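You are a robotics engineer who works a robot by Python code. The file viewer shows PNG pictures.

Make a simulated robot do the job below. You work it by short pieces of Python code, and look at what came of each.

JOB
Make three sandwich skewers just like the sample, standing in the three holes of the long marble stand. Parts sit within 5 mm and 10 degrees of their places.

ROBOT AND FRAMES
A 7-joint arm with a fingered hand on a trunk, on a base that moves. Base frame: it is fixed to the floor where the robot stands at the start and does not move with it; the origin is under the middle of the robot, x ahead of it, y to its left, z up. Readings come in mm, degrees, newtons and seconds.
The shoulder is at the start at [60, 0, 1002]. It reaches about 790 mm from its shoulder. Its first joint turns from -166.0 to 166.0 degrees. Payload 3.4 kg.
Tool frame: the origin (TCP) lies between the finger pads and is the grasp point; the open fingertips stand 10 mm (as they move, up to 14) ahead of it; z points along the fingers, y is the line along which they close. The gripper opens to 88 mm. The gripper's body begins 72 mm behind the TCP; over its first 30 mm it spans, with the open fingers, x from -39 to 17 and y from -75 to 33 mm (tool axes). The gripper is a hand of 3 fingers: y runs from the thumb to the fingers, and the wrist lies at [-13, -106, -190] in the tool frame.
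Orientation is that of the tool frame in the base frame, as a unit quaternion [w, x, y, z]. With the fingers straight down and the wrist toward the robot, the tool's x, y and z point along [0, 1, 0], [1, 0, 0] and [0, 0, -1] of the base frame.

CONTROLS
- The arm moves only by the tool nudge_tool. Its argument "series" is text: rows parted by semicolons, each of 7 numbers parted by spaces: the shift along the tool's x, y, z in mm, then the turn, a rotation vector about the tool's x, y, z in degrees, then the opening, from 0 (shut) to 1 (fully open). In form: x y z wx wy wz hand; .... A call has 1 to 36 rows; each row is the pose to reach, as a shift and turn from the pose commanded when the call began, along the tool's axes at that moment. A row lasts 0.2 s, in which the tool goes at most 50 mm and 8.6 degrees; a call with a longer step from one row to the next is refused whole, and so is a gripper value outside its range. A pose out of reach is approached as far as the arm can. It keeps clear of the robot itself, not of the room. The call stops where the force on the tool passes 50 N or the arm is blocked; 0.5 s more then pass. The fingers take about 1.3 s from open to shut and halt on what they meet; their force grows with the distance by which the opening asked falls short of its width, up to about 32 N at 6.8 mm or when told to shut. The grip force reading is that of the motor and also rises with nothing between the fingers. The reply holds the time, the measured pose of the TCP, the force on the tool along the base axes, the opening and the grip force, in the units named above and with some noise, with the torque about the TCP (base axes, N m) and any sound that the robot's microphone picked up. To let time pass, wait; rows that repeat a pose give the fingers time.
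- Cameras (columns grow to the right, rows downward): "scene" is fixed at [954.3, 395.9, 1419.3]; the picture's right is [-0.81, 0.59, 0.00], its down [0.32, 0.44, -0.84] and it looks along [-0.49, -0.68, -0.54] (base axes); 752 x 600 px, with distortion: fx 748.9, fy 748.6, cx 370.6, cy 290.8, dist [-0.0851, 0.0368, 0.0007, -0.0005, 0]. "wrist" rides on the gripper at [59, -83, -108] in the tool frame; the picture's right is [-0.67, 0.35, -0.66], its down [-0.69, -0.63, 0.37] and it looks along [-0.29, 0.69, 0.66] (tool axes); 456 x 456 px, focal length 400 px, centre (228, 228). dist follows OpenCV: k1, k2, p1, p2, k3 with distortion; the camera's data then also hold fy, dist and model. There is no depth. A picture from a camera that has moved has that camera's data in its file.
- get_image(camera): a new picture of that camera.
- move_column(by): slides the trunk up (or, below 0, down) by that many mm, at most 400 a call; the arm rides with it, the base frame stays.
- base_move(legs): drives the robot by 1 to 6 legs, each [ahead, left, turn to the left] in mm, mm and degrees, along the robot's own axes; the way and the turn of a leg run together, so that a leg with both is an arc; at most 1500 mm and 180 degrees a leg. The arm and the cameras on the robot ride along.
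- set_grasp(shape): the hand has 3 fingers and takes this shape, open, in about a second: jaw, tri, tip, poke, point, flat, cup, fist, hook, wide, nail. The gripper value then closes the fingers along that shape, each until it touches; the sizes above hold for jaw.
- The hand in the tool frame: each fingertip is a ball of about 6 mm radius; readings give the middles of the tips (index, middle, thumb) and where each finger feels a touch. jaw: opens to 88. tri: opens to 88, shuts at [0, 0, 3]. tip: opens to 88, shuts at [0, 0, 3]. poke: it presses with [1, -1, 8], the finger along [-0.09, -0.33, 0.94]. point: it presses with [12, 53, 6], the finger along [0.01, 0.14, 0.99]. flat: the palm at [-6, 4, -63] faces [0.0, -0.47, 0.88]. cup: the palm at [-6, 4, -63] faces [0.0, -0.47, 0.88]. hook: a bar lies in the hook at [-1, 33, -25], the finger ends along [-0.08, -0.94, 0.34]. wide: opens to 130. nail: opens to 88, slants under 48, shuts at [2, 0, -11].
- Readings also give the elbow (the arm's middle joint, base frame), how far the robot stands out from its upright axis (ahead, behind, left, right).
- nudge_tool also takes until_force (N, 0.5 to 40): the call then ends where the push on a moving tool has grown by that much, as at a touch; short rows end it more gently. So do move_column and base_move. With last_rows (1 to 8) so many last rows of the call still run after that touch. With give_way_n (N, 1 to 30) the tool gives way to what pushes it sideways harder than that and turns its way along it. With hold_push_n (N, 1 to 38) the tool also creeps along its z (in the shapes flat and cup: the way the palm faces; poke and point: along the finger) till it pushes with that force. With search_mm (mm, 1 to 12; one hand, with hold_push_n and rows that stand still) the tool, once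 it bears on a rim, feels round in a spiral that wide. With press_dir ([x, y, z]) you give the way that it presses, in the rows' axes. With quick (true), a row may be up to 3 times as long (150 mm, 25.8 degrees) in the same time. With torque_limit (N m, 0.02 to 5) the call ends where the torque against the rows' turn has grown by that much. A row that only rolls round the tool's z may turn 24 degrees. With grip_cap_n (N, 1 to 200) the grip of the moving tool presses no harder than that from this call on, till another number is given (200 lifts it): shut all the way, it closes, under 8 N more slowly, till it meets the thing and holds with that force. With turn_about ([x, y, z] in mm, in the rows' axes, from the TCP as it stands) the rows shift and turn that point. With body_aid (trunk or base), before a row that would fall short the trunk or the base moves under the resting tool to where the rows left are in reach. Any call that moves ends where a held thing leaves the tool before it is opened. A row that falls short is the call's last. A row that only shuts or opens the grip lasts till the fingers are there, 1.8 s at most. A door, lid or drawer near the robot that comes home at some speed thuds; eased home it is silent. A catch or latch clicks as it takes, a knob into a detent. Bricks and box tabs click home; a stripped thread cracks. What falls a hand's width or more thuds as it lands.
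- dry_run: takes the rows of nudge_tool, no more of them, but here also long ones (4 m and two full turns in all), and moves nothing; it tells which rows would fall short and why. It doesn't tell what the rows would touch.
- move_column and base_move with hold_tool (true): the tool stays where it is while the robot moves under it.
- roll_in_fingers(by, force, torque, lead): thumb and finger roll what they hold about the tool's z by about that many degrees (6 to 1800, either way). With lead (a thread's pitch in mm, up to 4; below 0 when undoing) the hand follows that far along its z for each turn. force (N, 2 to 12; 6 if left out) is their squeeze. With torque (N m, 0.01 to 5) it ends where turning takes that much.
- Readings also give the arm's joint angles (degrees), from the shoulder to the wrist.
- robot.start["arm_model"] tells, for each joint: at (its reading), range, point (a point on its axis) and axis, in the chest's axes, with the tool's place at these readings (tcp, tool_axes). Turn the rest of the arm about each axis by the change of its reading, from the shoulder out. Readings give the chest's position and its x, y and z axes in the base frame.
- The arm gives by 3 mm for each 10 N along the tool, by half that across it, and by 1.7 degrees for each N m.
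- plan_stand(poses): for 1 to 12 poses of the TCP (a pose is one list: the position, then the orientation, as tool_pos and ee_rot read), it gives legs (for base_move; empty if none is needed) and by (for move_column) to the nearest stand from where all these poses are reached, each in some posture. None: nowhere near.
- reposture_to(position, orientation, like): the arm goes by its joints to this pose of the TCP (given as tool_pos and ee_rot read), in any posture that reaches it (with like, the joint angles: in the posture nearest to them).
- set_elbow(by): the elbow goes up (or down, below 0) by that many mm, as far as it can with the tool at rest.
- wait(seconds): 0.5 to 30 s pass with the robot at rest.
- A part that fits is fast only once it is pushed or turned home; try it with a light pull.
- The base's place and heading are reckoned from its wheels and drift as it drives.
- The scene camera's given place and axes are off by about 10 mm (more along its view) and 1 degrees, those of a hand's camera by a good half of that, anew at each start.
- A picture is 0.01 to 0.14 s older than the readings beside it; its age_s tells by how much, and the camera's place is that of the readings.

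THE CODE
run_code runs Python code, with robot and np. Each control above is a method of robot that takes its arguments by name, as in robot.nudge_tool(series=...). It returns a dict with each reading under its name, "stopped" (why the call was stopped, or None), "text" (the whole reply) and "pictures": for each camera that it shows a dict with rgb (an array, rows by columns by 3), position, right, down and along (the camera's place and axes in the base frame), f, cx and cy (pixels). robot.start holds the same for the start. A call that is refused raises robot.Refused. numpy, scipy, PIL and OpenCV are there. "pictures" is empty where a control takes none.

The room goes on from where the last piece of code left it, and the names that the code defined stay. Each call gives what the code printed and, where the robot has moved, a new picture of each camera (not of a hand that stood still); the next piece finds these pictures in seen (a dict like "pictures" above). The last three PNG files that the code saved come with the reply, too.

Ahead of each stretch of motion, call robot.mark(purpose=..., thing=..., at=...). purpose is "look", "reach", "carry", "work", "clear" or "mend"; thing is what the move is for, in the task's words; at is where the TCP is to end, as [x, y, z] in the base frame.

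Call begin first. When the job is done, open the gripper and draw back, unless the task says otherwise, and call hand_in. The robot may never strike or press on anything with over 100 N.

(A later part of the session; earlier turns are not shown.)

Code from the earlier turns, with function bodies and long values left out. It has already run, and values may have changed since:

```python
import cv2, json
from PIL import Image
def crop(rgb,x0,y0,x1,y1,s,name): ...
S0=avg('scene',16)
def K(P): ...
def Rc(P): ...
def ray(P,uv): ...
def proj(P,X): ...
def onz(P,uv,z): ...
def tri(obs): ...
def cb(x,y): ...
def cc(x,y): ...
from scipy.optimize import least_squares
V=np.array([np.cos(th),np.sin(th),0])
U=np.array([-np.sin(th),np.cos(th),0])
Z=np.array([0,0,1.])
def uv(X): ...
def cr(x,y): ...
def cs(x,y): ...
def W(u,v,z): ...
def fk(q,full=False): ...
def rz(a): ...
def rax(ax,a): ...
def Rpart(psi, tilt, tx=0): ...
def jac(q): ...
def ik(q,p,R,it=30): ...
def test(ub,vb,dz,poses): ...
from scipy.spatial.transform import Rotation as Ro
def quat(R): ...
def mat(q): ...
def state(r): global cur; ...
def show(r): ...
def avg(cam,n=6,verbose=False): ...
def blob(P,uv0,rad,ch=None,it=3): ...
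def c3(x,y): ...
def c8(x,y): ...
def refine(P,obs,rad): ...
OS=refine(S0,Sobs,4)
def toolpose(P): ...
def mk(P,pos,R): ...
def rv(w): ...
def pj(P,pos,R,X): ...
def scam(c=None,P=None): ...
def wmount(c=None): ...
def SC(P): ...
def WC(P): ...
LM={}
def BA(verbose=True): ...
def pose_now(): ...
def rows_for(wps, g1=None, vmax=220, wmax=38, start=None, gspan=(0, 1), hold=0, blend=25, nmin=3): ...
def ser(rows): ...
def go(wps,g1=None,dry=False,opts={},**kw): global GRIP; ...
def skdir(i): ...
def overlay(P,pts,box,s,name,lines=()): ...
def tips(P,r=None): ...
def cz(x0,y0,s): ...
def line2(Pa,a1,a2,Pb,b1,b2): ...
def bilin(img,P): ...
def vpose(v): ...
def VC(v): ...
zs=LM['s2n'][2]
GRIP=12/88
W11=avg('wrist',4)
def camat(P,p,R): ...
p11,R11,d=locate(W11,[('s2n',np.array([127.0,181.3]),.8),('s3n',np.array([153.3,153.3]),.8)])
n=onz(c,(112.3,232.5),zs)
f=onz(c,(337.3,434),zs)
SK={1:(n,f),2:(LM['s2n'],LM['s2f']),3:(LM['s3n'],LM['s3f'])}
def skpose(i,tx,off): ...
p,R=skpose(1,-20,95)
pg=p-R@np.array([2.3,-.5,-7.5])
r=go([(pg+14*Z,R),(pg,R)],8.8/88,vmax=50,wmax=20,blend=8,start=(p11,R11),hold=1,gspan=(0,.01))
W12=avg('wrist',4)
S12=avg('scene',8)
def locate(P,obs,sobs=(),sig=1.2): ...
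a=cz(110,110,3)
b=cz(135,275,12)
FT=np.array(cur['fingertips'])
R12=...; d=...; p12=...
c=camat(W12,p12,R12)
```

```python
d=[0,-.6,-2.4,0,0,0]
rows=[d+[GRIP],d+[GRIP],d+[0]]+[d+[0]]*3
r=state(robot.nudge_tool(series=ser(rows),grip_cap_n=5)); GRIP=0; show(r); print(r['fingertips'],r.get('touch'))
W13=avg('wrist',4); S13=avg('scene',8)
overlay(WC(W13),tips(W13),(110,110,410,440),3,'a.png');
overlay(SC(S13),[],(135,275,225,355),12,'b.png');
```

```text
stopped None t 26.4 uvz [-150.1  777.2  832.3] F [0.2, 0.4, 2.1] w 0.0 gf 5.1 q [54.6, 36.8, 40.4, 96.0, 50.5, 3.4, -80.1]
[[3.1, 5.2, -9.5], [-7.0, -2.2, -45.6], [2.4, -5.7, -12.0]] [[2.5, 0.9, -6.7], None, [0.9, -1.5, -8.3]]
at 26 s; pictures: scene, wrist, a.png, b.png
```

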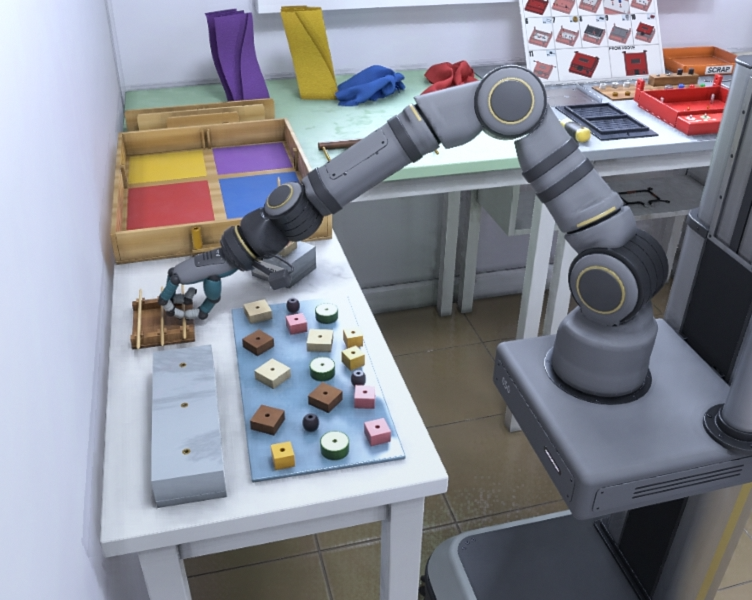

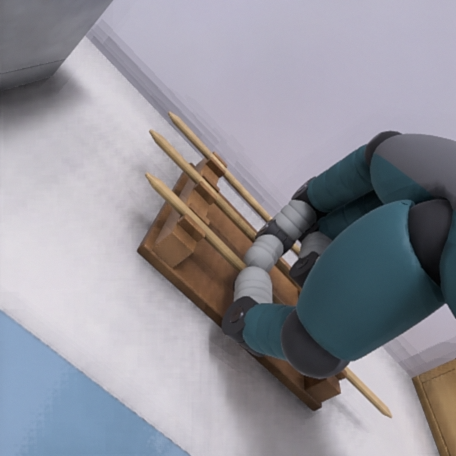

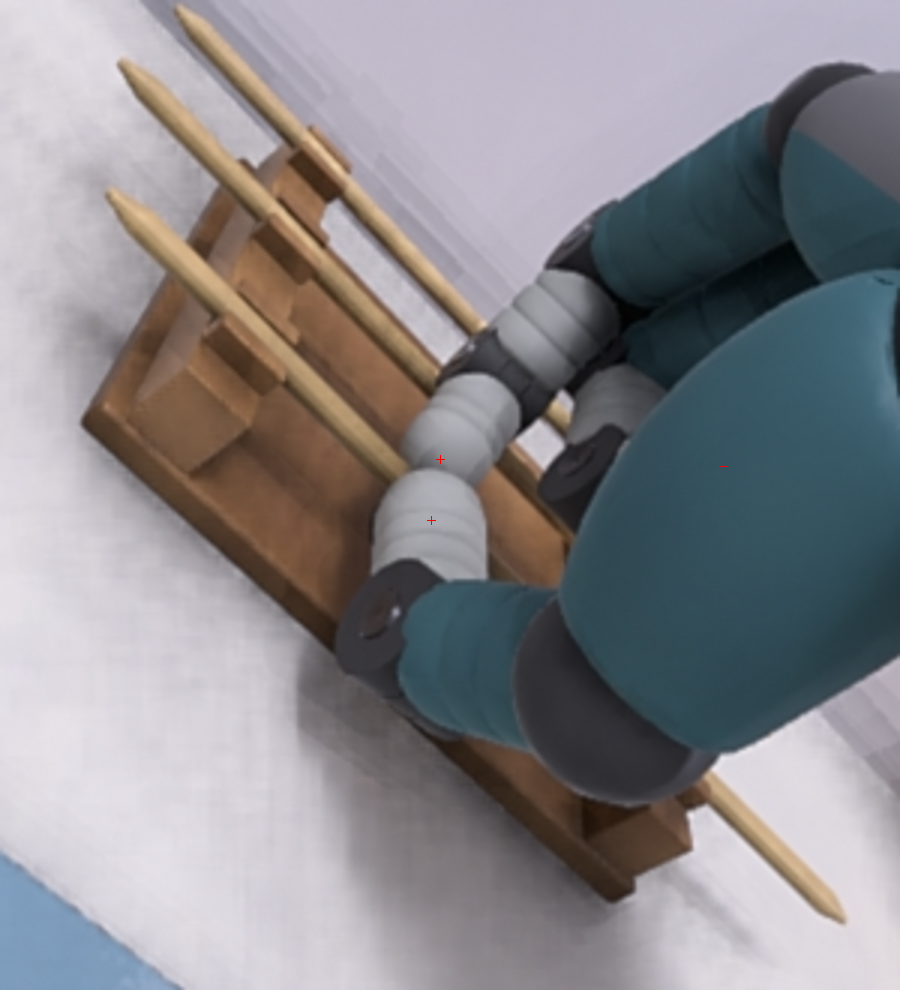

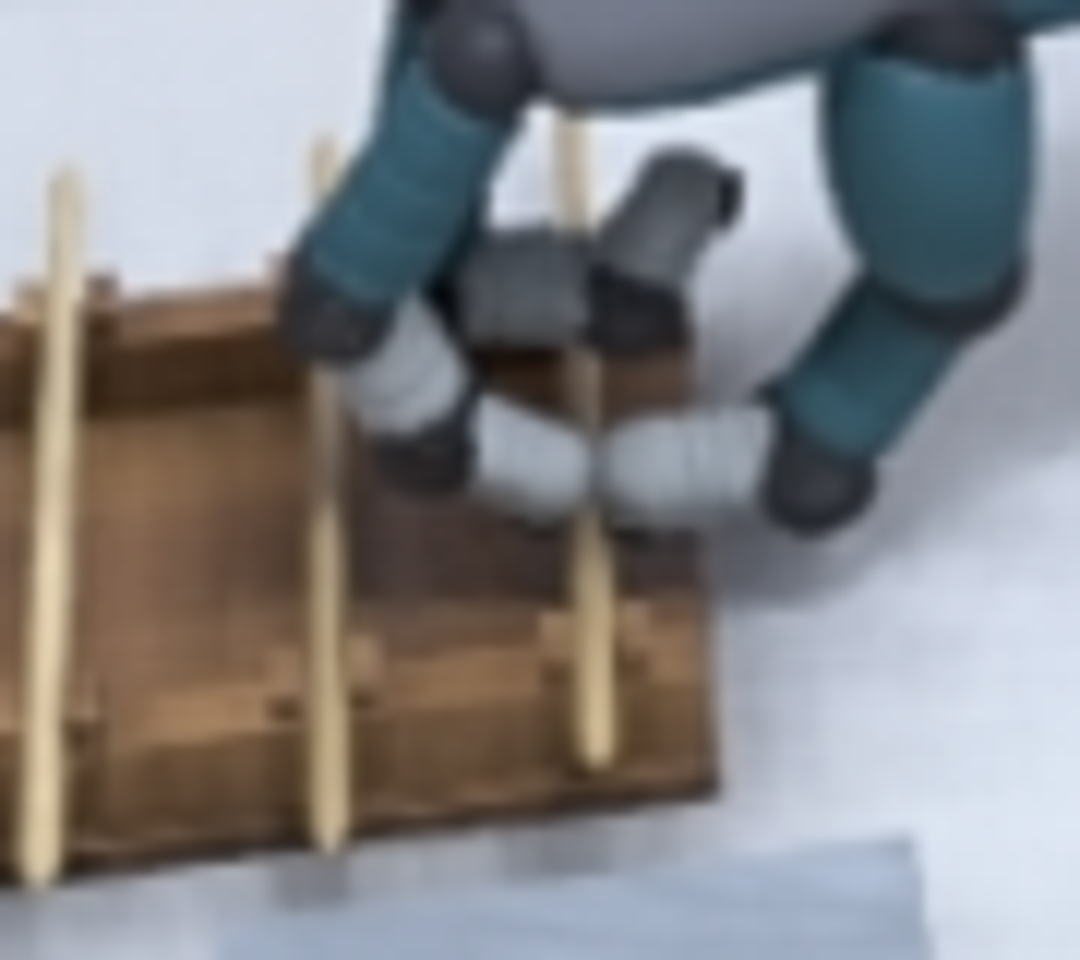

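```python
p13,R13=toolpose(W13)
r=go([(p13+10*Z,R13)],vmax=25,hold=2); print(r['fingertips'],r.get('touch'))
W14=avg('wrist',4); S14=avg('scene',8)
overlay(WC(W14),tips(W14),(110,110,410,440),3,'a.png');
overlay(SC(S14),[],(135,275,225,355),12,'b.png');
```

```text
stopped None t 27.9 uvz [-149.9  778.   841.9] F [0.0, -0.2, -0.2] w 0.0 gf 5.6 q [52.4, 34.5, 37.3, 95.5, 50.6, 5.6, -78.0]
   err [ 0.4  0.4 -0.5] [ 0.01  0.07 -0.03] n 7
[[3.1, 5.2, -9.5], [-6.4, -3.4, -47.1], [2.4, -5.7, -12.0]] [[1.1, 1.1, -7.1], None, [0.6, -2.4, -8.1]]
at 28 s; pictures: scene, wrist, a.png, b.png
```

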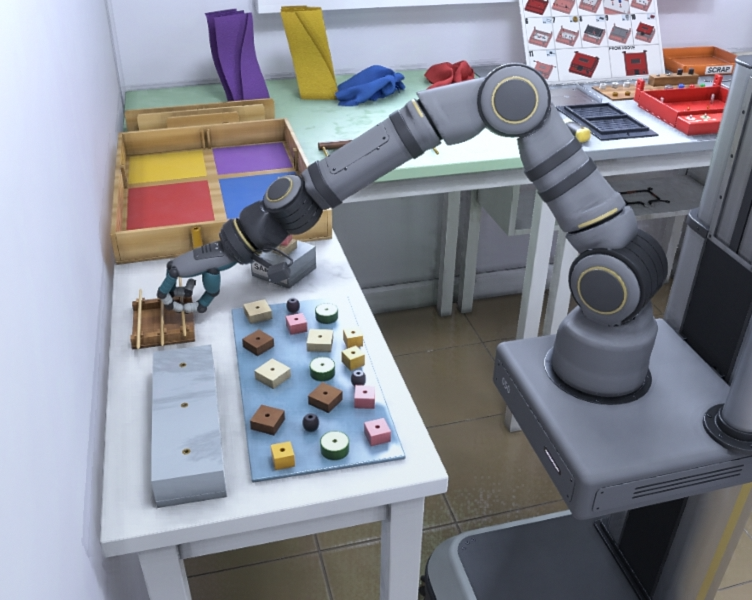

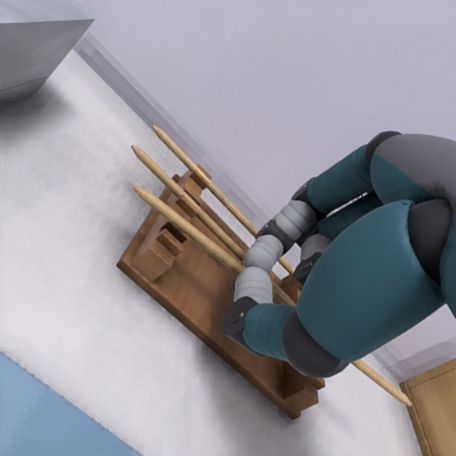

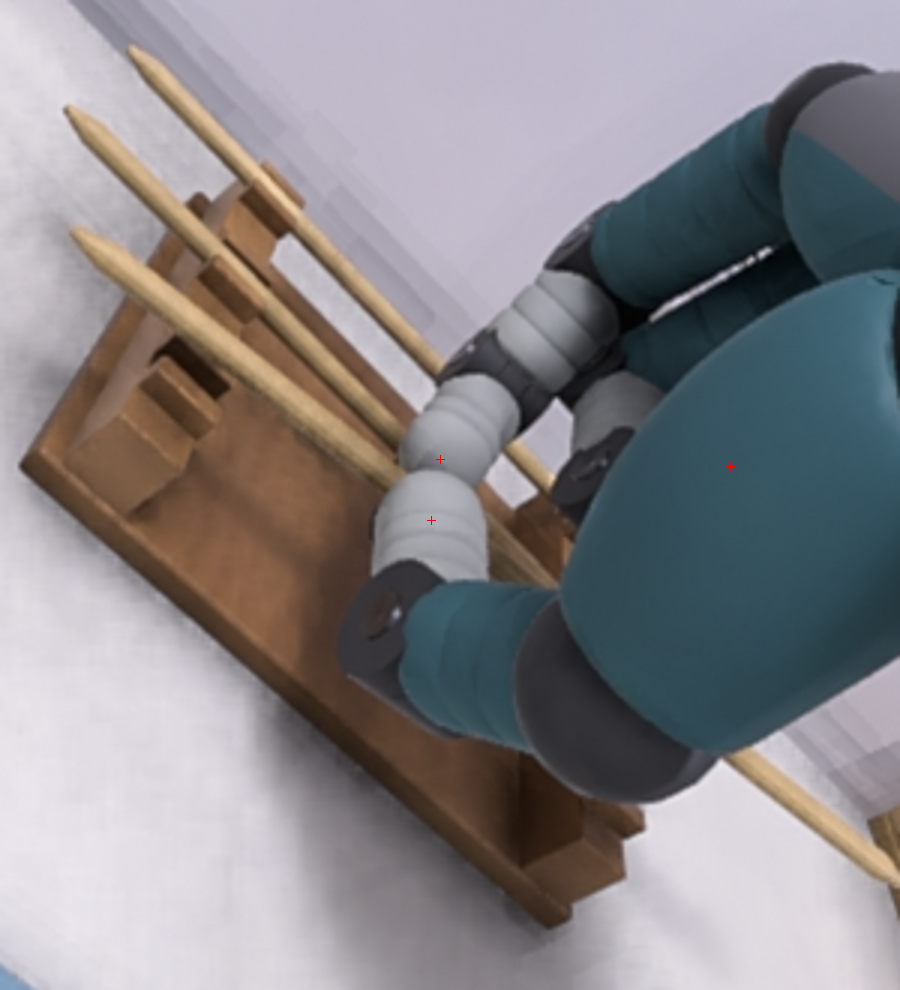

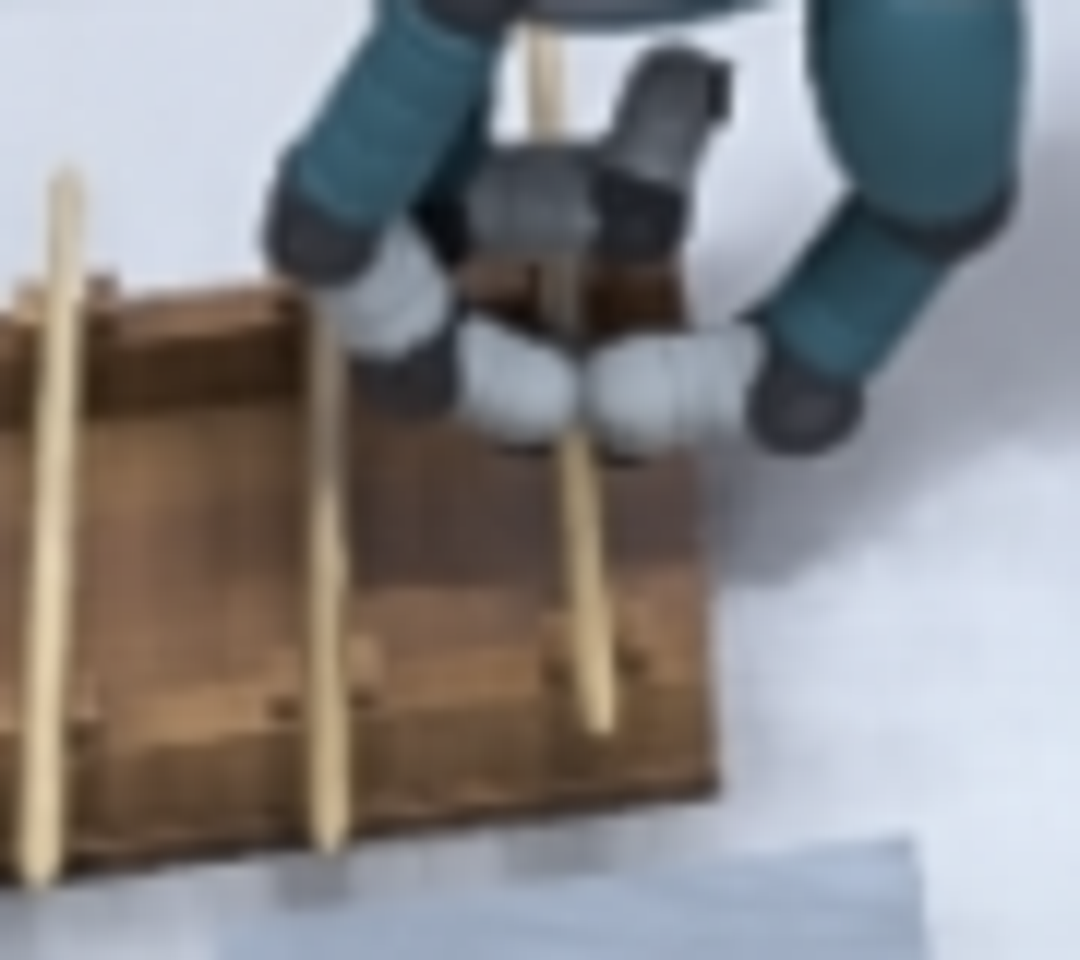

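```python
def zoom(P,c,h,s):
    x0,y0=int(round(c[0]))-h,int(round(c[1]))-h
    big=cv2.copyMakeBorder(P['rgb'],60,60,60,60,cv2.BORDER_CONSTANT)
    im=cv2.resize(big[y0+60:y0+60+2*h,x0+60:x0+60+2*h],None,fx=s,fy=s,interpolation=cv2.INTER_CUBIC)
    q=(np.array(c)-[x0-.5,y0-.5])*s-.5
    cv2.drawMarker(im,(int(round(q[0])),int(round(q[1]))),(255,0,0),cv2.MARKER_CROSS,9,1); return im
def sheet(items,name,h=12,s=14,cols=4):
    ims=[zoom(P,c,h,s) for P,c in items]
    while len(ims)%cols: ims.append(np.zeros_like(ims[0]))
    Image.fromarray(np.vstack([np.hstack(ims[i:i+cols]) for i in range(0,len(ims),cols)])).save(name)
a=cz(110,110,3); b=cz(135,275,12)
sheet([(W14,a(72,230)),(W14,(411,405.5)),(S14,b(603,736)),(S14,(179.5,274))],'a.png')
```

```text
at 28 s; pictures: a.png
```

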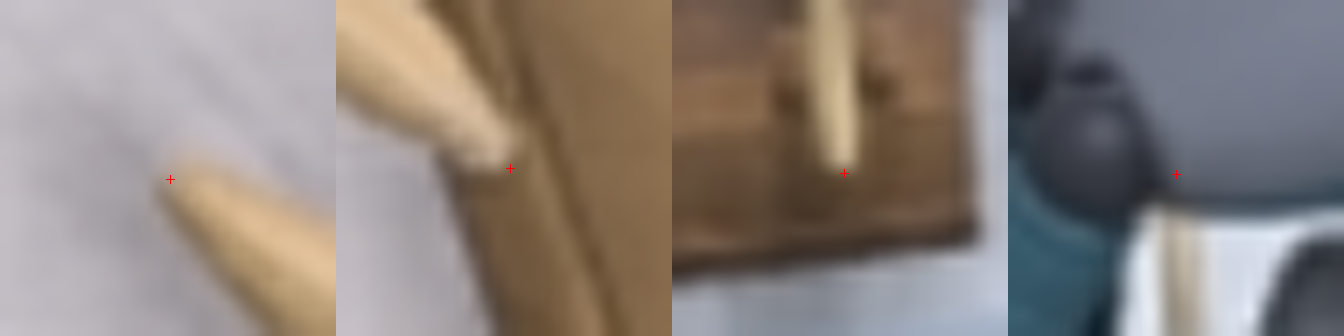

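```python
LSK=149.3
def rod_in_tool(P,pn,pf,p,R,sn=None,sf=None,sline=(),pocket=(2.3,-.8,-6.0)):
    a,B=wmount(); sp,sR=scam()
    def res(x):
        n,f=x[:3],x[3:6]; d=(n-f)/np.linalg.norm(n-f); pp=p+x[6:9]
        o=[[(np.linalg.norm(n-f)-LSK)/.4],np.cross(np.array(pocket)-f,d)/.6,x[6:9]/.8]
        if pn is not None: o.append((pj(P,a,B,n)[0]-pn)/.6)
        if pf is not None: o.append((pj(P,a,B,f)[0]-pf)/.6)
        if sn is not None: o.append((pj(S0,sp,sR,pp+R@n)[0]-sn)/[.25,.5])
        if sf is not None: o.append((pj(S0,sp,sR,pp+R@f)[0]-sf)/[.25,.5])
        for q in sline:
            e=pj(S0,sp,sR,np.array([pp+R@n,pp+R@f])); t=(e[1]-e[0])/np.linalg.norm(e[1]-e[0]); w=np.array(q)-e[0]; o.append([(t[0]*w[1]-t[1]*w[0])/.25])
        return np.concatenate(o)
    s=least_squares(res,np.r_[57,0,-6,-92,0,-6,0,0,0.]); print('rod res',s.fun.round(1)); return s.x[:3],s.x[3:6],s.x[6:9]
p14,R14,d=locate(W14,[('s2n',a(66,107),.6),('s3n',a(130,46),.6)]); print(d)
rn,rf,dd=rod_in_tool(W14,a(72,230),np.array((410.8,405.0)),p14,R14,sn=b(602,736),sline=[b(543,40)]); print(rn,rf,dd)
def upright(rn,rf,psi):
    R=Rpart(psi,90); d=R@(rn-rf); d/=np.linalg.norm(d); w=np.cross(d,Z)
    return Ro.from_rotvec(w/np.linalg.norm(w)*np.arccos(d@Z)).as_matrix()@R
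Ri=upright(rn,rf,-30); print(uv(Ri[:,0]),uv(Ri[:,1]),uv(Ri[:,2]))
pi_=LM['h1']+18*Z-Ri@rf; print(uv(pi_),'wrist at end',uv(pi_-48*Z+Ri@[-13,-106,-190]),'flange',uv(pi_-48*Z+Ri@[-13,-64,-134]))
def slerp(Ra,Rb,s): return Ra@Ro.from_rotvec(s*Ro.from_matrix(Ra.T@Rb).as_rotvec()).as_matrix()
wp=[(p14+45*Z-5*V,slerp(R14,Ri,.05)),(W(-70,772,960),slerp(R14,Ri,.5)),(pi_+8*Z-20*U,slerp(R14,Ri,.97)),(pi_,Ri)]
rows=rows_for(wp,start=(p14,R14),vmax=160,wmax=36)
for r_ in rows:
    pp=p14+R14@r_[:3]; RR=R14@rv(r_[3:6]); print(uv(pp+RR@rf).round(0),uv(pp+RR@[-13,-106,-190]).round(0))
go(wp,start=(p14,R14),vmax=160,wmax=36,dry=True)
```

```text
locate res [ 0.6 -0.7 -0.4  0.8  0.4 -0.8  0.8  0.2  0.1 -0.2]
[ 0.46 -0.99  1.    0.03  0.02 -0.03]
rod res [ 0.4  0.   1.4  0.3 -0.5  0.4 -0.3 -0.2  0.4 -0.3 -0.1 -0.5 -0.1 -0.2]
[55.15 -3.12 -1.71] [-93.43   3.87 -16.16] [-0.42  0.3  -0.21]
[-0.11 -0.01  0.99] [-0.5   0.87 -0.05] [0.86 0.5  0.1 ]
[146.62 782.13 973.95] wrist at end [ 37.19 595.49 899.6 ] flange [ 64.51 659.84 903.06]
[-244.  775.  866.] [-165.  613.  994.]
[-244.  772.  885.] [-171.  610. 1016.]
[-237.  770.  896.] [-175.  607. 1032.]
[-223.  769.  896.] [-177.  605. 1037.]
[-208.  768.  897.] [-177.  603. 1040.]
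[-191.  767.  897.] [-177.  601. 1042.]
[-174.  766.  898.] [-175.  598. 1042.]
[-154.  766.  900.] [-171.  596. 1041.]
[-124.  766.  898.] [-157.  595. 1035.]
[-86. 768. 894.] [-133.  595. 1023.]
[-46. 769. 890.] [-106.  595. 1011.]
[ -5. 771. 888.] [-78. 595. 998.]
[ 37. 773. 886.] [-47. 595. 986.]
[ 79. 776. 886.] [-15. 595. 973.]
[115. 777. 885.] [ 14. 596. 961.]
[135. 778. 881.] [ 32. 596. 951.]
[141. 778. 879.] [ 37. 595. 948.]
17 every row is in reach
fingertips at the last pose, as now bent (base frame): [[771.0, -177.0, 976.0], [737.0, -192.0, 963.0], [762.0, -170.0, 975.0]]
at 28 s; pictures: scene, wrist
```

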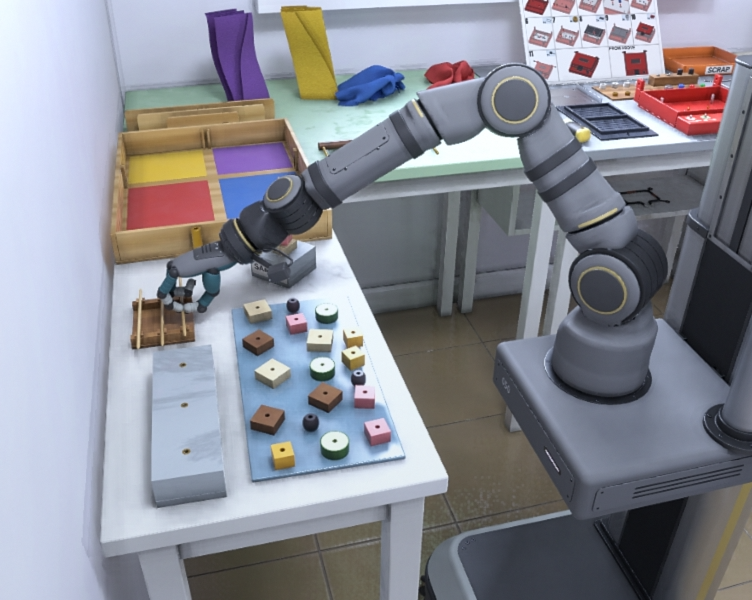

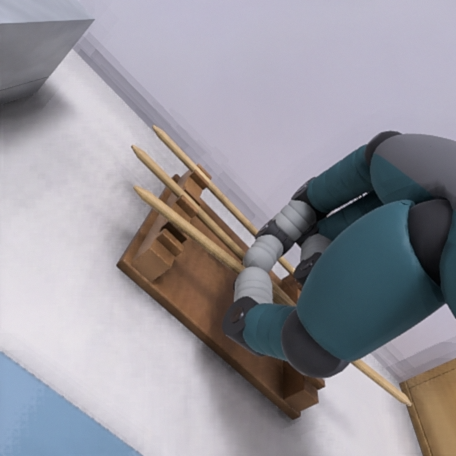

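```python
robot.mark(purpose='carry',thing='first skewer',at=list(pi_-46*Z))
r=go(wp,start=(p14,R14),vmax=160,wmax=36,hold=1); print(r['fingertips'],r.get('touch'),r['elbow'],r['chest position'])
W15=avg('wrist',4); S15=avg('scene',8)
p15,R15=toolpose(W15)
overlay(WC(W15),tips(W15)+[p15+R15@rn,p15+R15@rf,LM['h1'],LM['h2']],(100,130,456,456),3,'a.png');
overlay(SC(S15),[p15+R15@rn,p15+R15@rf,LM['h1'],LM['h2']],(110,290,400,480),4,'b.png');
```

```text
stopped None t 31.9 uvz [147.2 780.2 973.3] F [-0.5, 0.2, -0.4] w 0.0 gf 5.1 q [38.1, 35.3, 50.2, 111.1, 157.0, 43.7, -93.9]
   err [ 0.8 -1.7 -0.6] [-0.06 -0.61  0.07] n 18
[[2.9, 4.1, -10.2], [-6.1, -2.2, -47.7], [1.7, -6.0, -10.8]] [[1.3, 0.5, -5.3], None, [2.2, -2.4, -5.7]] [306.8, -211.6, 1122.5] [143.5, -55.7, 921.6]
at 32 s; pictures: scene, wrist, a.png, b.png
```

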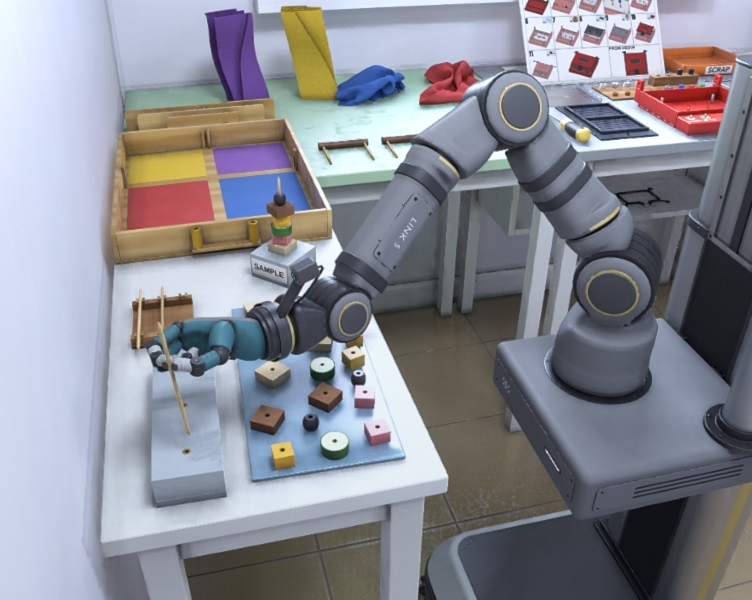

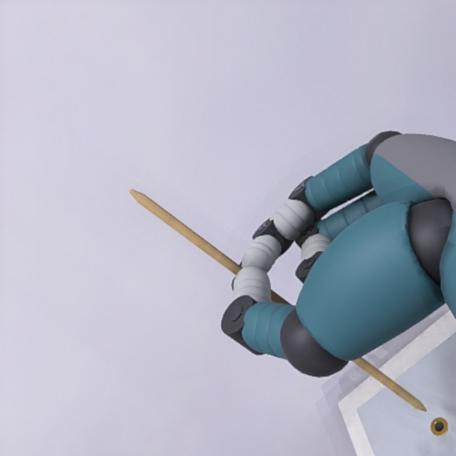

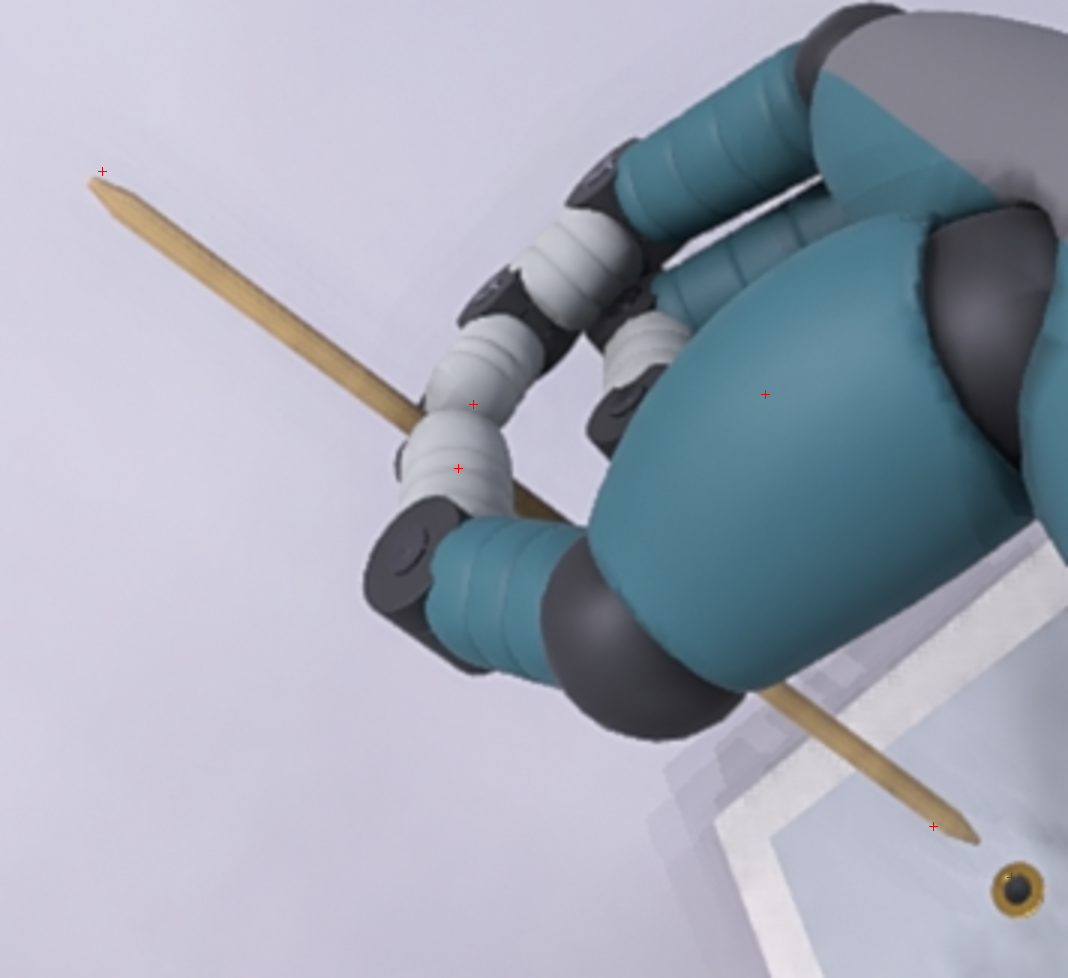

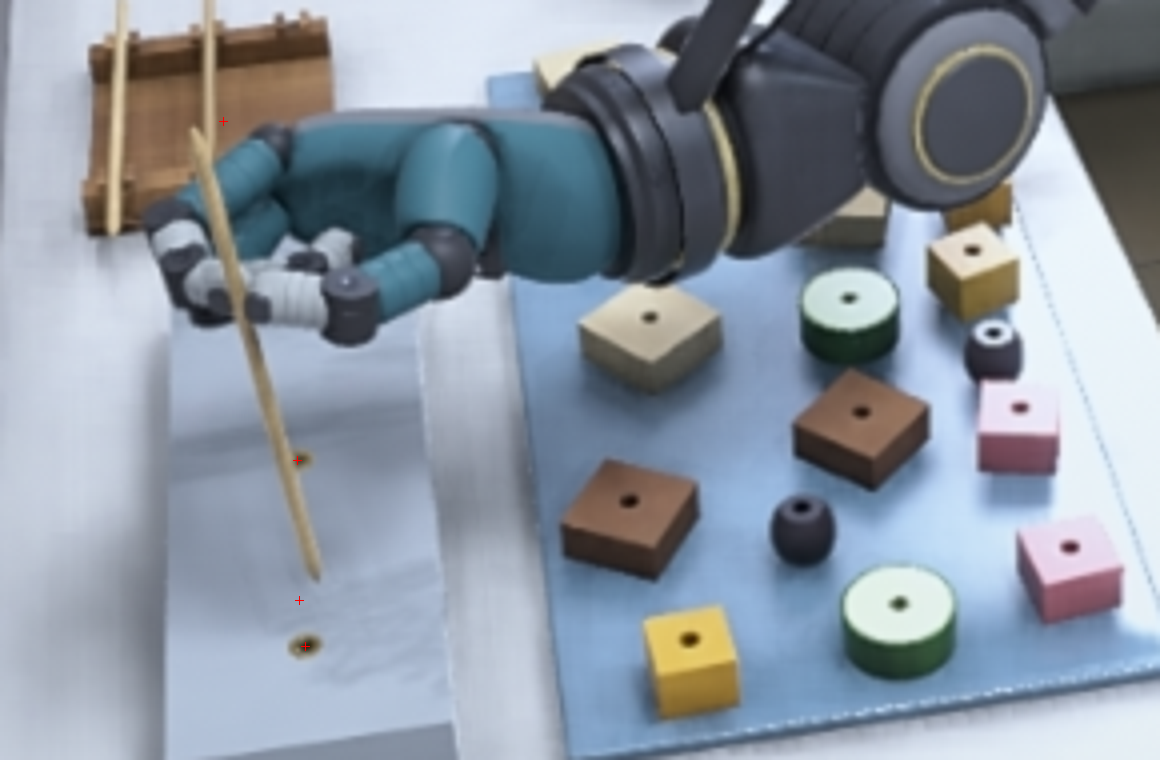

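```python
a=cz(100,130,3); b=cz(110,290,4)
hw=blob(W15,a(1017,889),13,2)
sheet([(W15,a(89,180)),(W15,a(980,842)),(W15,hw),(S15,b(194,126)),(S15,b(318,582)),(S15,OS['h1'][0])],'a.png',cols=3)
p15,R15,d=locate(W15,[('h1',hw,.4)]); print(d)
rn,rf,dd=rod_in_tool(W15,a(89,180),a(980,842),p15,R15,sn=b(194,126),sf=b(318,582),pocket=(2.3,-1,-5)); print(rn,rf,dd)
c=camat(W15,p15,R15)
n,e1=tri([(c,a(89,180)),(SC(S15),b(194,126))]); f,e2=tri([(c,a(980,842)),(SC(S15),b(318,582))]); print(uv(n-LM['h1']),e1,uv(f-LM['h1']),e2,np.linalg.norm(n-f))
print(uv(p15+dd+R15@rn-LM['h1']),uv(p15+dd+R15@rf-LM['h1']))
```

```text
locate res [-0.1 -0.2  0.9 -0.7  0.8 -0.2 -0.2  0. ]
[ 1.14 -0.89  1.   -0.03 -0.03  0.  ]
rod res [ 1.3 -0.1  1.7  0.8  0.4  0.2 -0.   0.2  0.4 -0.8  0.2  0.   0.9  0.1 -1.2]
[55.03 -0.88  3.73] [-92.29   0.22 -23.59] [ 0.35  0.17 -0.01]
[  3.79   3.96 168.33] [0.10788271092975839, 0.10788271092962255] [-3.95 -5.65 17.97] [0.14771166574757763, 0.14771166574740113] 150.8609077854219
[  4.11   4.01 168.15] [-3.76 -5.89 18.85]
at 32 s; pictures: a.png
```

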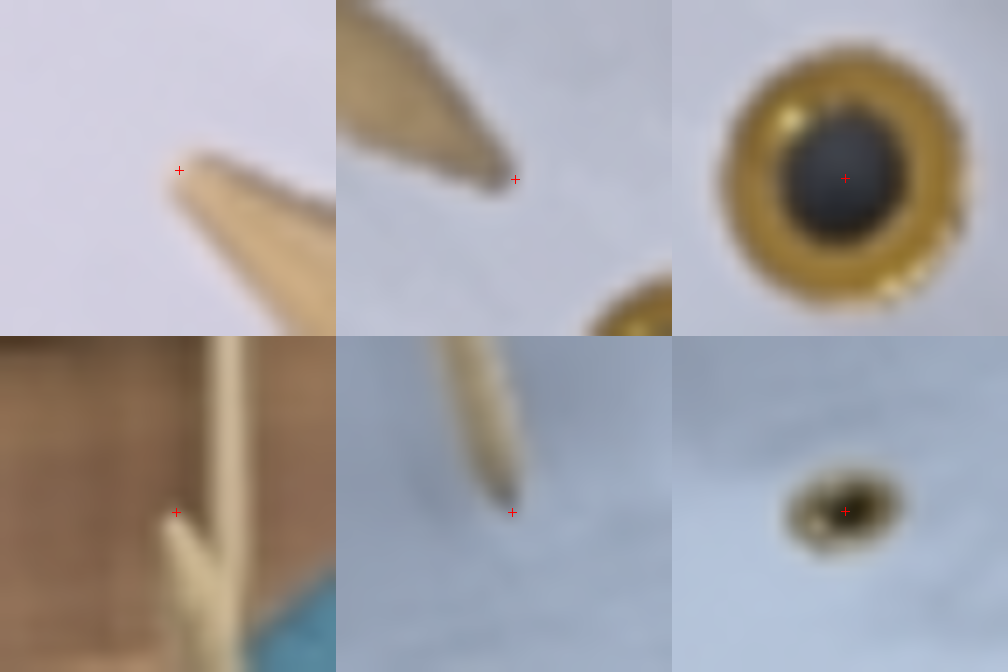

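```python
def plumb(R,rn,rf):
    d=R@(rn-rf); d/=np.linalg.norm(d); w=np.cross(d,Z)
    return Ro.from_rotvec(w/np.linalg.norm(w)*np.arccos(d@Z)).as_matrix()@R
rn,rf=R15.T@(n-p15),R15.T@(f-p15)
Ri=plumb(R15,rn,rf); pi_=LM['h1']+6*Z-Ri@rf; print('wrist',uv(pi_+Ri@[-13,-106,-190]))
r=go([(pi_,Ri)],start=(p15,R15),vmax=40,wmax=10,hold=2); print(r['fingertips'],r.get('touch'))
W16=avg('wrist',4); S16=avg('scene',8)
p16,R16=toolpose(W16); c=WC(W16); s=SC(S16)
pp=lambda P,X:pj(P,P['position'],Rc(P),np.array(X,float))[0]
sheet([(W16,pp(c,p16+R16@rn)),(W16,pp(c,p16+R16@rf)),(W16,pp(c,LM['h1'])),(S16,pp(s,p16+R16@rn)),(S16,pp(s,p16+R16@rf)),(S16,OS['h1'][0])],'a.png',cols=3,h=16,s=12)
print([pp(P,p16+R16@x) for P in(c,s) for x in(rn,rf)],pp(c,LM['h1']))
```

```text
wrist [ 38.4  597.56 917.11]
stopped None t 33.4 uvz [146.2 780.1 963.4] F [-1.3, 0.5, -0.4] w 0.0 gf 4.7 q [36.7, 40.4, 48.8, 110.6, 154.9, 50.8, -94.9]
   err [ 0.5 -0.5  1.1] [ 0.08  0.12 -0.03] n 7
[[2.9, 4.1, -10.2], [-6.1, -2.2, -47.7], [1.7, -6.0, -10.8]] [[1.9, 0.6, -6.2], None, [1.9, -2.5, -6.3]]
[array([129.24, 189.37]), array([426.46, 410.72]), array([164.55, 327.81]), array([185.74, 446.38])] [438.45 417.3 ]
at 33 s; pictures: scene, wrist, a.png
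```

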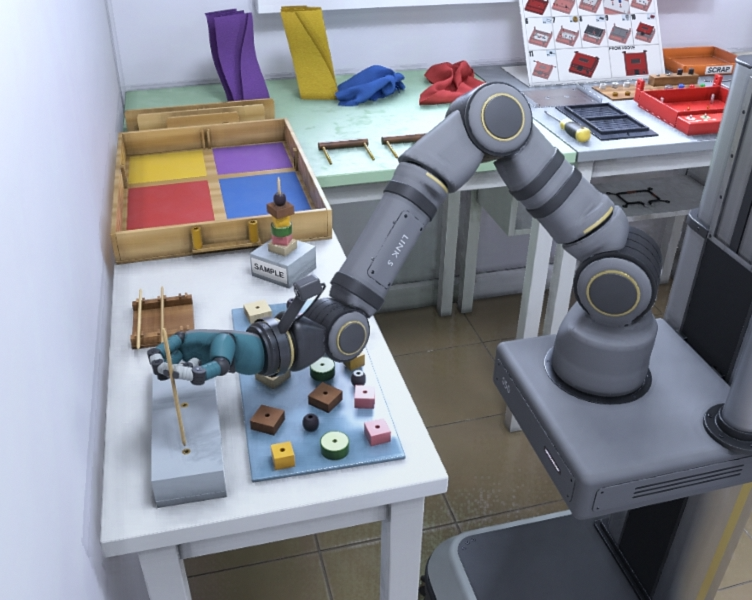

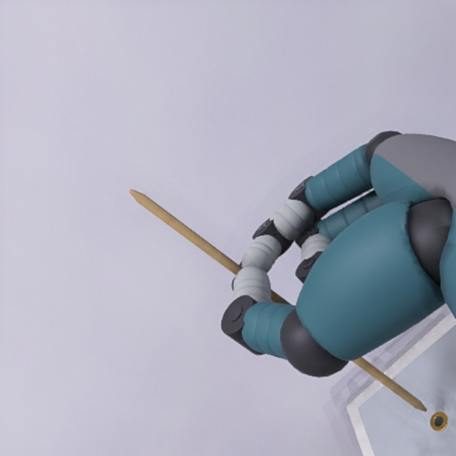

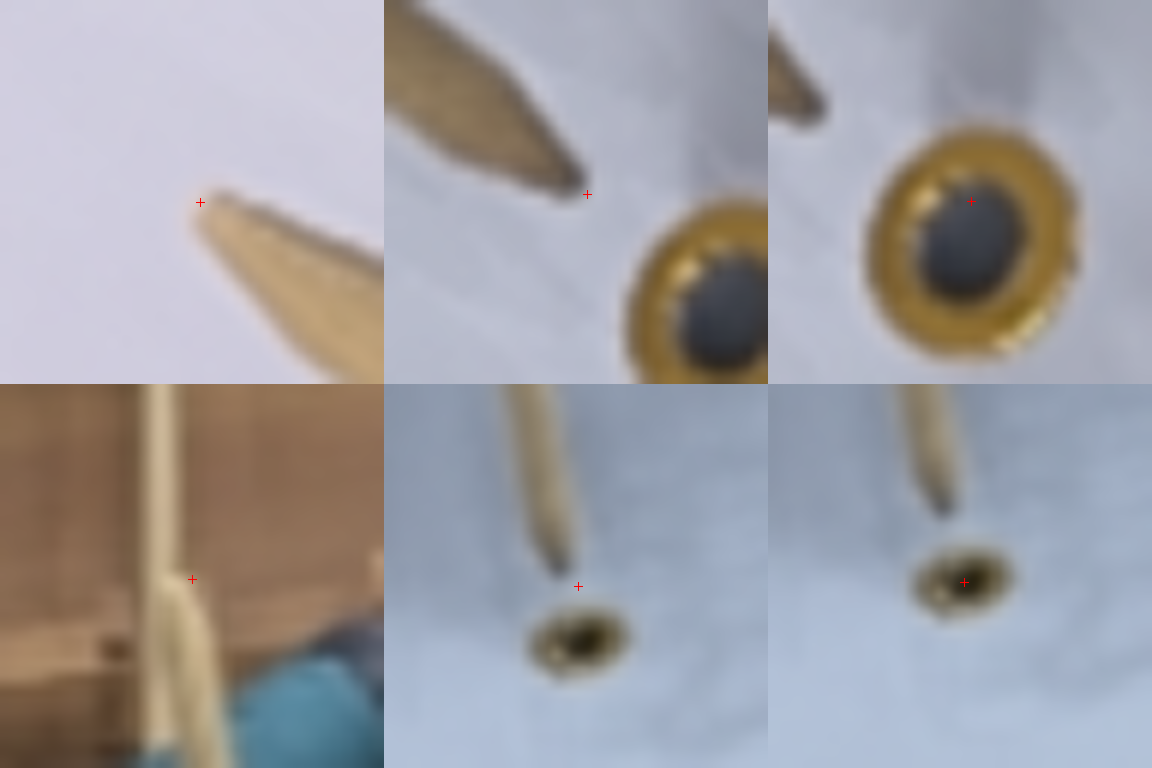

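```python
hw=blob(W16,(438.7,420.5),13,2); print(hw)
p16,R16,d=locate(W16,[('h1',hw,.3)],[(rf,np.array((184.3,445.8)),.3),(rn,np.array((162.5,327.5)),.5)],sig=1.5); print(d)
c=camat(W16,p16,R16)
n,e1=tri([(c,(129.3,189.6)),(s,(162.5,327.5))]); f,e2=tri([(c,(426.0,410.3)),(s,(184.3,445.6))]); print(uv(n-LM['h1']),e1,uv(f-LM['h1']),e2,np.linalg.norm(n-f))
print(uv(onz(s,OS['h1'][0],LM['h1'][2])-LM['h1']))
```

```text
[438.59 420.7 ]
locate res [ 0.1  0.4  0.5  0.7  0.8 -0.   0.7 -0.8  0.1  0.2  0.6  0. ]
[ 1.02 -1.23  0.09  0.02  0.08  0.  ]
[ -0.11   1.43 158.12] [0.08036136535546018, 0.08036136535545332] [-0.29  0.54  7.64] [0.10308186871394177, 0.10308186871411193] 150.4837302831477
[-0.11 -0.    0.  ]
at 33 s; pictures: none, as the robot has not moved
```

```python
tgt=p16+0.3*U-0.7*V-(7.6+23)*Z
r=go([(p16+0.3*U-0.7*V-5*Z,R16),(tgt,R16)],start=(p16,R16),vmax=24,blend=2,opts=dict(until_force=3)); print(r['fingertips'],r.get('touch'))
W17=avg('wrist',3); S17=avg('scene',6)
overlay(SC(S17),[LM['h1']+120*Z],(120,320,400,480),4,'b.png');
```

```text
stopped None t 35.5 uvz [145.8 778.7 932.7] F [-0.2, 0.2, 0.0] w 0.0 gf 4.7 q [34.9, 44.8, 46.1, 110.7, 153.2, 54.5, -96.6]
   err [-0.2 -2.  -0.2] [-0.09 -0.01 -0.03] n 9
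[[2.9, 4.1, -10.2], [-6.1, -2.2, -47.7], [1.7, -6.0, -10.8]] [[1.6, 0.9, -6.5], None, [1.9, -2.7, -6.2]]
at 36 s; pictures: scene, wrist, b.png
```

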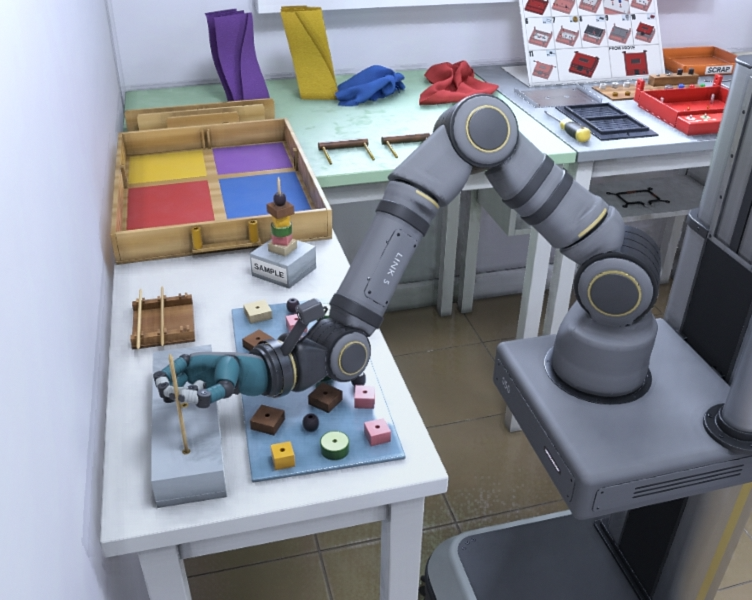

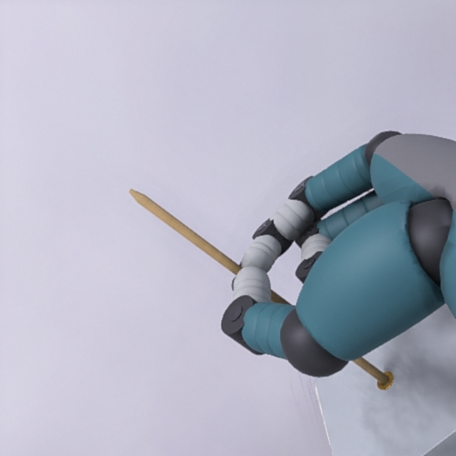

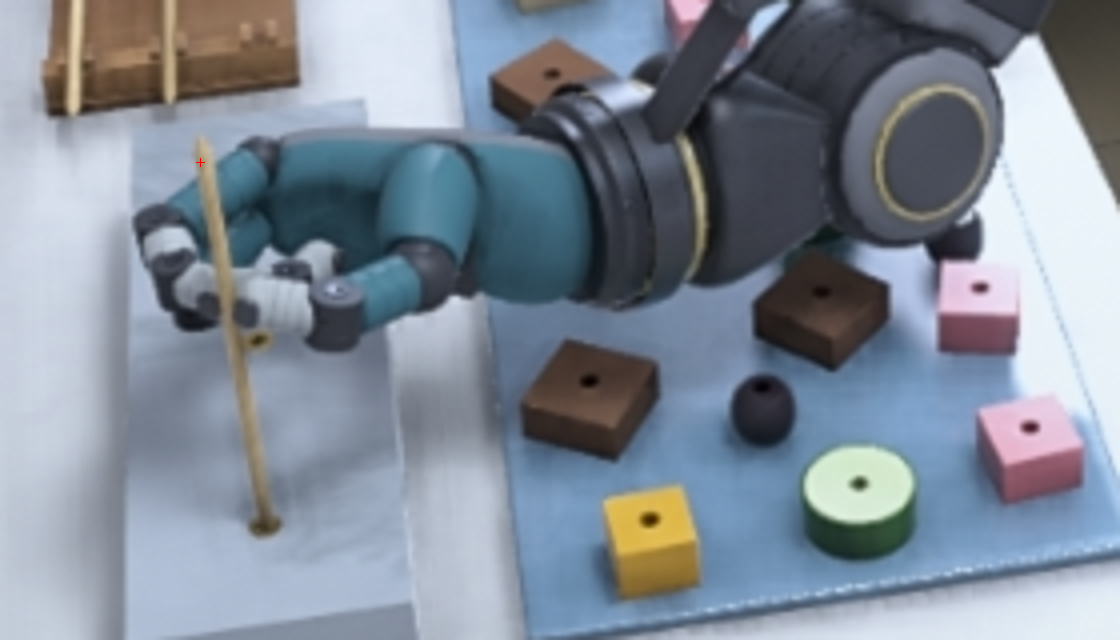

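```python
p17,R17=toolpose(W17)
robot.mark(purpose='clear',thing='first skewer',at=list(p17-30*R17[:,2]))
dn=list(R17.T@(-4*Z)); 
rows=[list(np.array(dn)*.5)+[0,0,0,0],dn+[0,0,0,0],dn+[0,0,0,14/88],dn+[0,0,0,14/88]]
r=state(robot.nudge_tool(series=ser(rows))); GRIP=14/88; show(r); print(r['fingertips'],r.get('touch'))
W18=avg('wrist',3); S18=avg('scene',6)
overlay(SC(S18),[LM['h1']+120*Z],(120,320,300,480),5,'b.png');
```

```text
stopped None t 37.2 uvz [145.9 779.2 928.3] F [-0.2, 0.0, 0.0] w 13.5 gf 0.0 q [34.7, 45.3, 45.8, 110.7, 152.9, 55.0, -96.8]
[[1.7, 13.0, -9.7], [-6.4, -3.2, -41.1], [2.1, -14.3, -10.0]] None
at 37 s; pictures: scene, wrist, b.png
```

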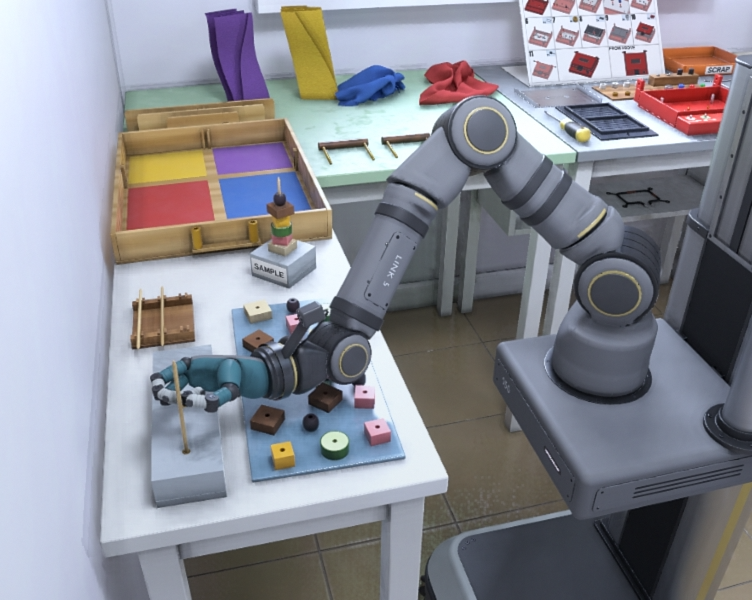

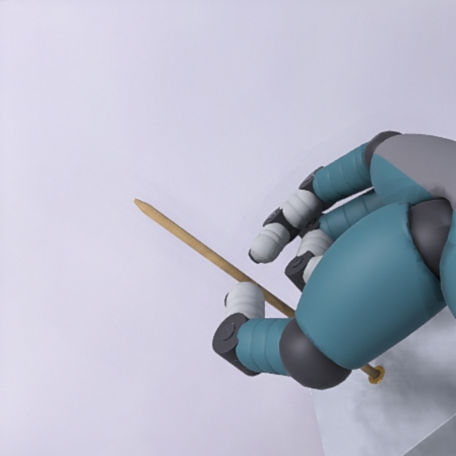

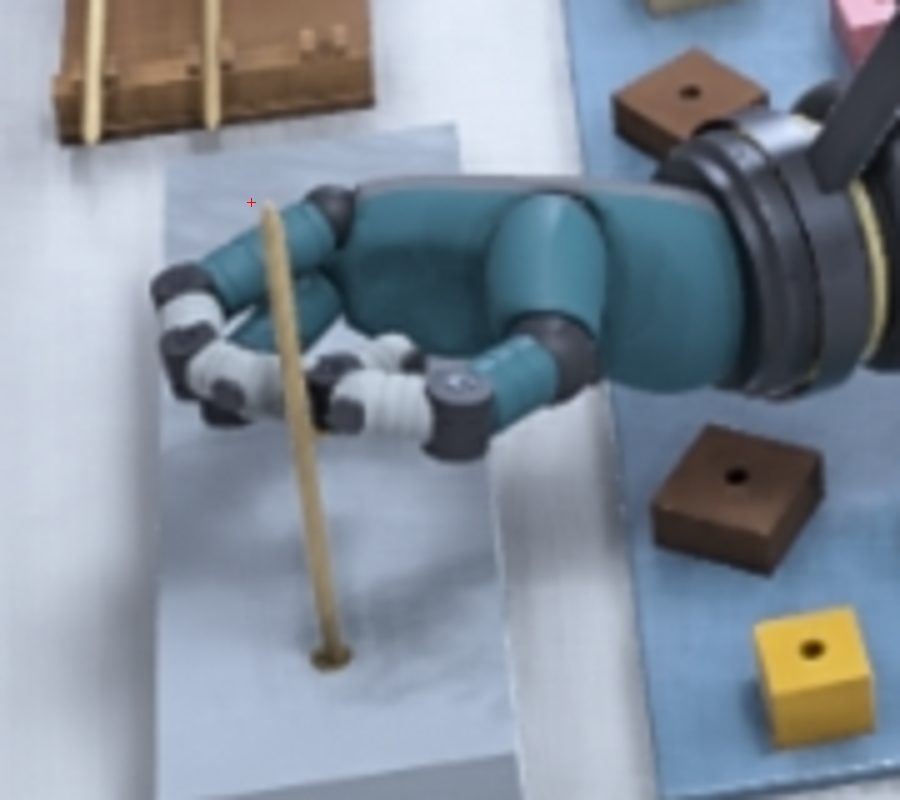

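```python
p18,R18=toolpose(W18)
p,R=skpose(2,-20,98); pg=p-R@np.array([2.3,-.6,-7.5]); print(uv(pg))
back=-R18[:,2].copy(); back[2]=0; back/=np.linalg.norm(back)
wp=[(p18+35*back+12*Z,R18),(W(30,770,965),slerp(R18,R,.35)),(pg+55*Z+10*U,slerp(R18,R,.95)),(pg+14*Z,R)]
rows=rows_for(wp,start=(p18,R18),vmax=200,wmax=40,blend=20)
for r_ in rows:
    q=p18+R18@r_[:3]; RR=R18@rv(r_[3:6]); print(uv(q+RR@[2,13,-5]).round(0),uv(q+RR@[-13,-106,-190]).round(0),uv(q+RR@[63,-95,-108]).round(0))
robot.mark(purpose='reach',thing='second skewer',at=list(pg))
r=go(wp,10.5/88,start=(p18,R18),vmax=200,wmax=40,blend=20,gspan=(.5,.55),hold=1); print(r['fingertips'])
W19=avg('wrist',4); S19=avg('scene',8)
overlay(WC(W19),tips(W19)+[LM[k] for k in('s2n','s2f','s3n','s3f')],(90,110,410,440),3,'a.png');
overlay(SC(S19),tips(W19),(120,265,210,365),10,'b.png');
```

```text
[-138.16  807.26  832.42]
[125. 781. 932.] [ 29. 588. 886.] [ 81. 632. 975.]
[102. 770. 941.] [  4. 578. 899.] [ 59. 622. 986.]
[ 82. 772. 949.] [-22. 579. 923.] [  44.  624. 1002.]
[ 62. 774. 956.] [-45. 582. 948.] [  32.  627. 1016.]
[ 43. 776. 963.] [-65. 585. 973.] [  21.  631. 1029.]
[ 24. 779. 969.] [-83. 589. 998.] [  10.  635. 1040.]
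[  4. 784. 963.] [ -99.  594. 1009.] [  -1.  641. 1037.]
[-16. 789. 954.] [-113.  601. 1017.] [ -11.  647. 1030.]
[-36. 794. 944.] [-124.  608. 1023.] [ -22.  653. 1021.]
[-57. 799. 934.] [-134.  615. 1027.] [ -32.  660. 1010.]
[-77. 805. 923.] [-141.  623. 1030.] [-42. 666. 998.]
[-97. 810. 913.] [-146.  630. 1031.] [-53. 672. 984.]
[-117.  815.  902.] [-150.  637. 1029.] [-64. 678. 969.]
[-130.  818.  883.] [-151.  642. 1014.] [-72. 681. 945.]
[-135.  818.  862.] [-151.  642.  995.] [-74. 681. 923.]
[-136.  818.  856.] [-150.  643.  989.] [-75. 681. 915.]
stopped None t 40.9 uvz [-138.4  809.5  847.1] F [0.3, 0.1, 0.7] w 10.6 gf 0.0 q [37.5, 35.9, 23.2, 87.2, 51.2, 8.7, -71.7]
   err [-0.4  2.6 -0.1] [0.01 0.15 0.01] n 17
[[3.3, 10.9, -10.6], [-7.0, -2.5, -40.4], [1.4, -11.9, -12.8]]
at 41 s; pictures: scene, wrist, a.png, b.png
```

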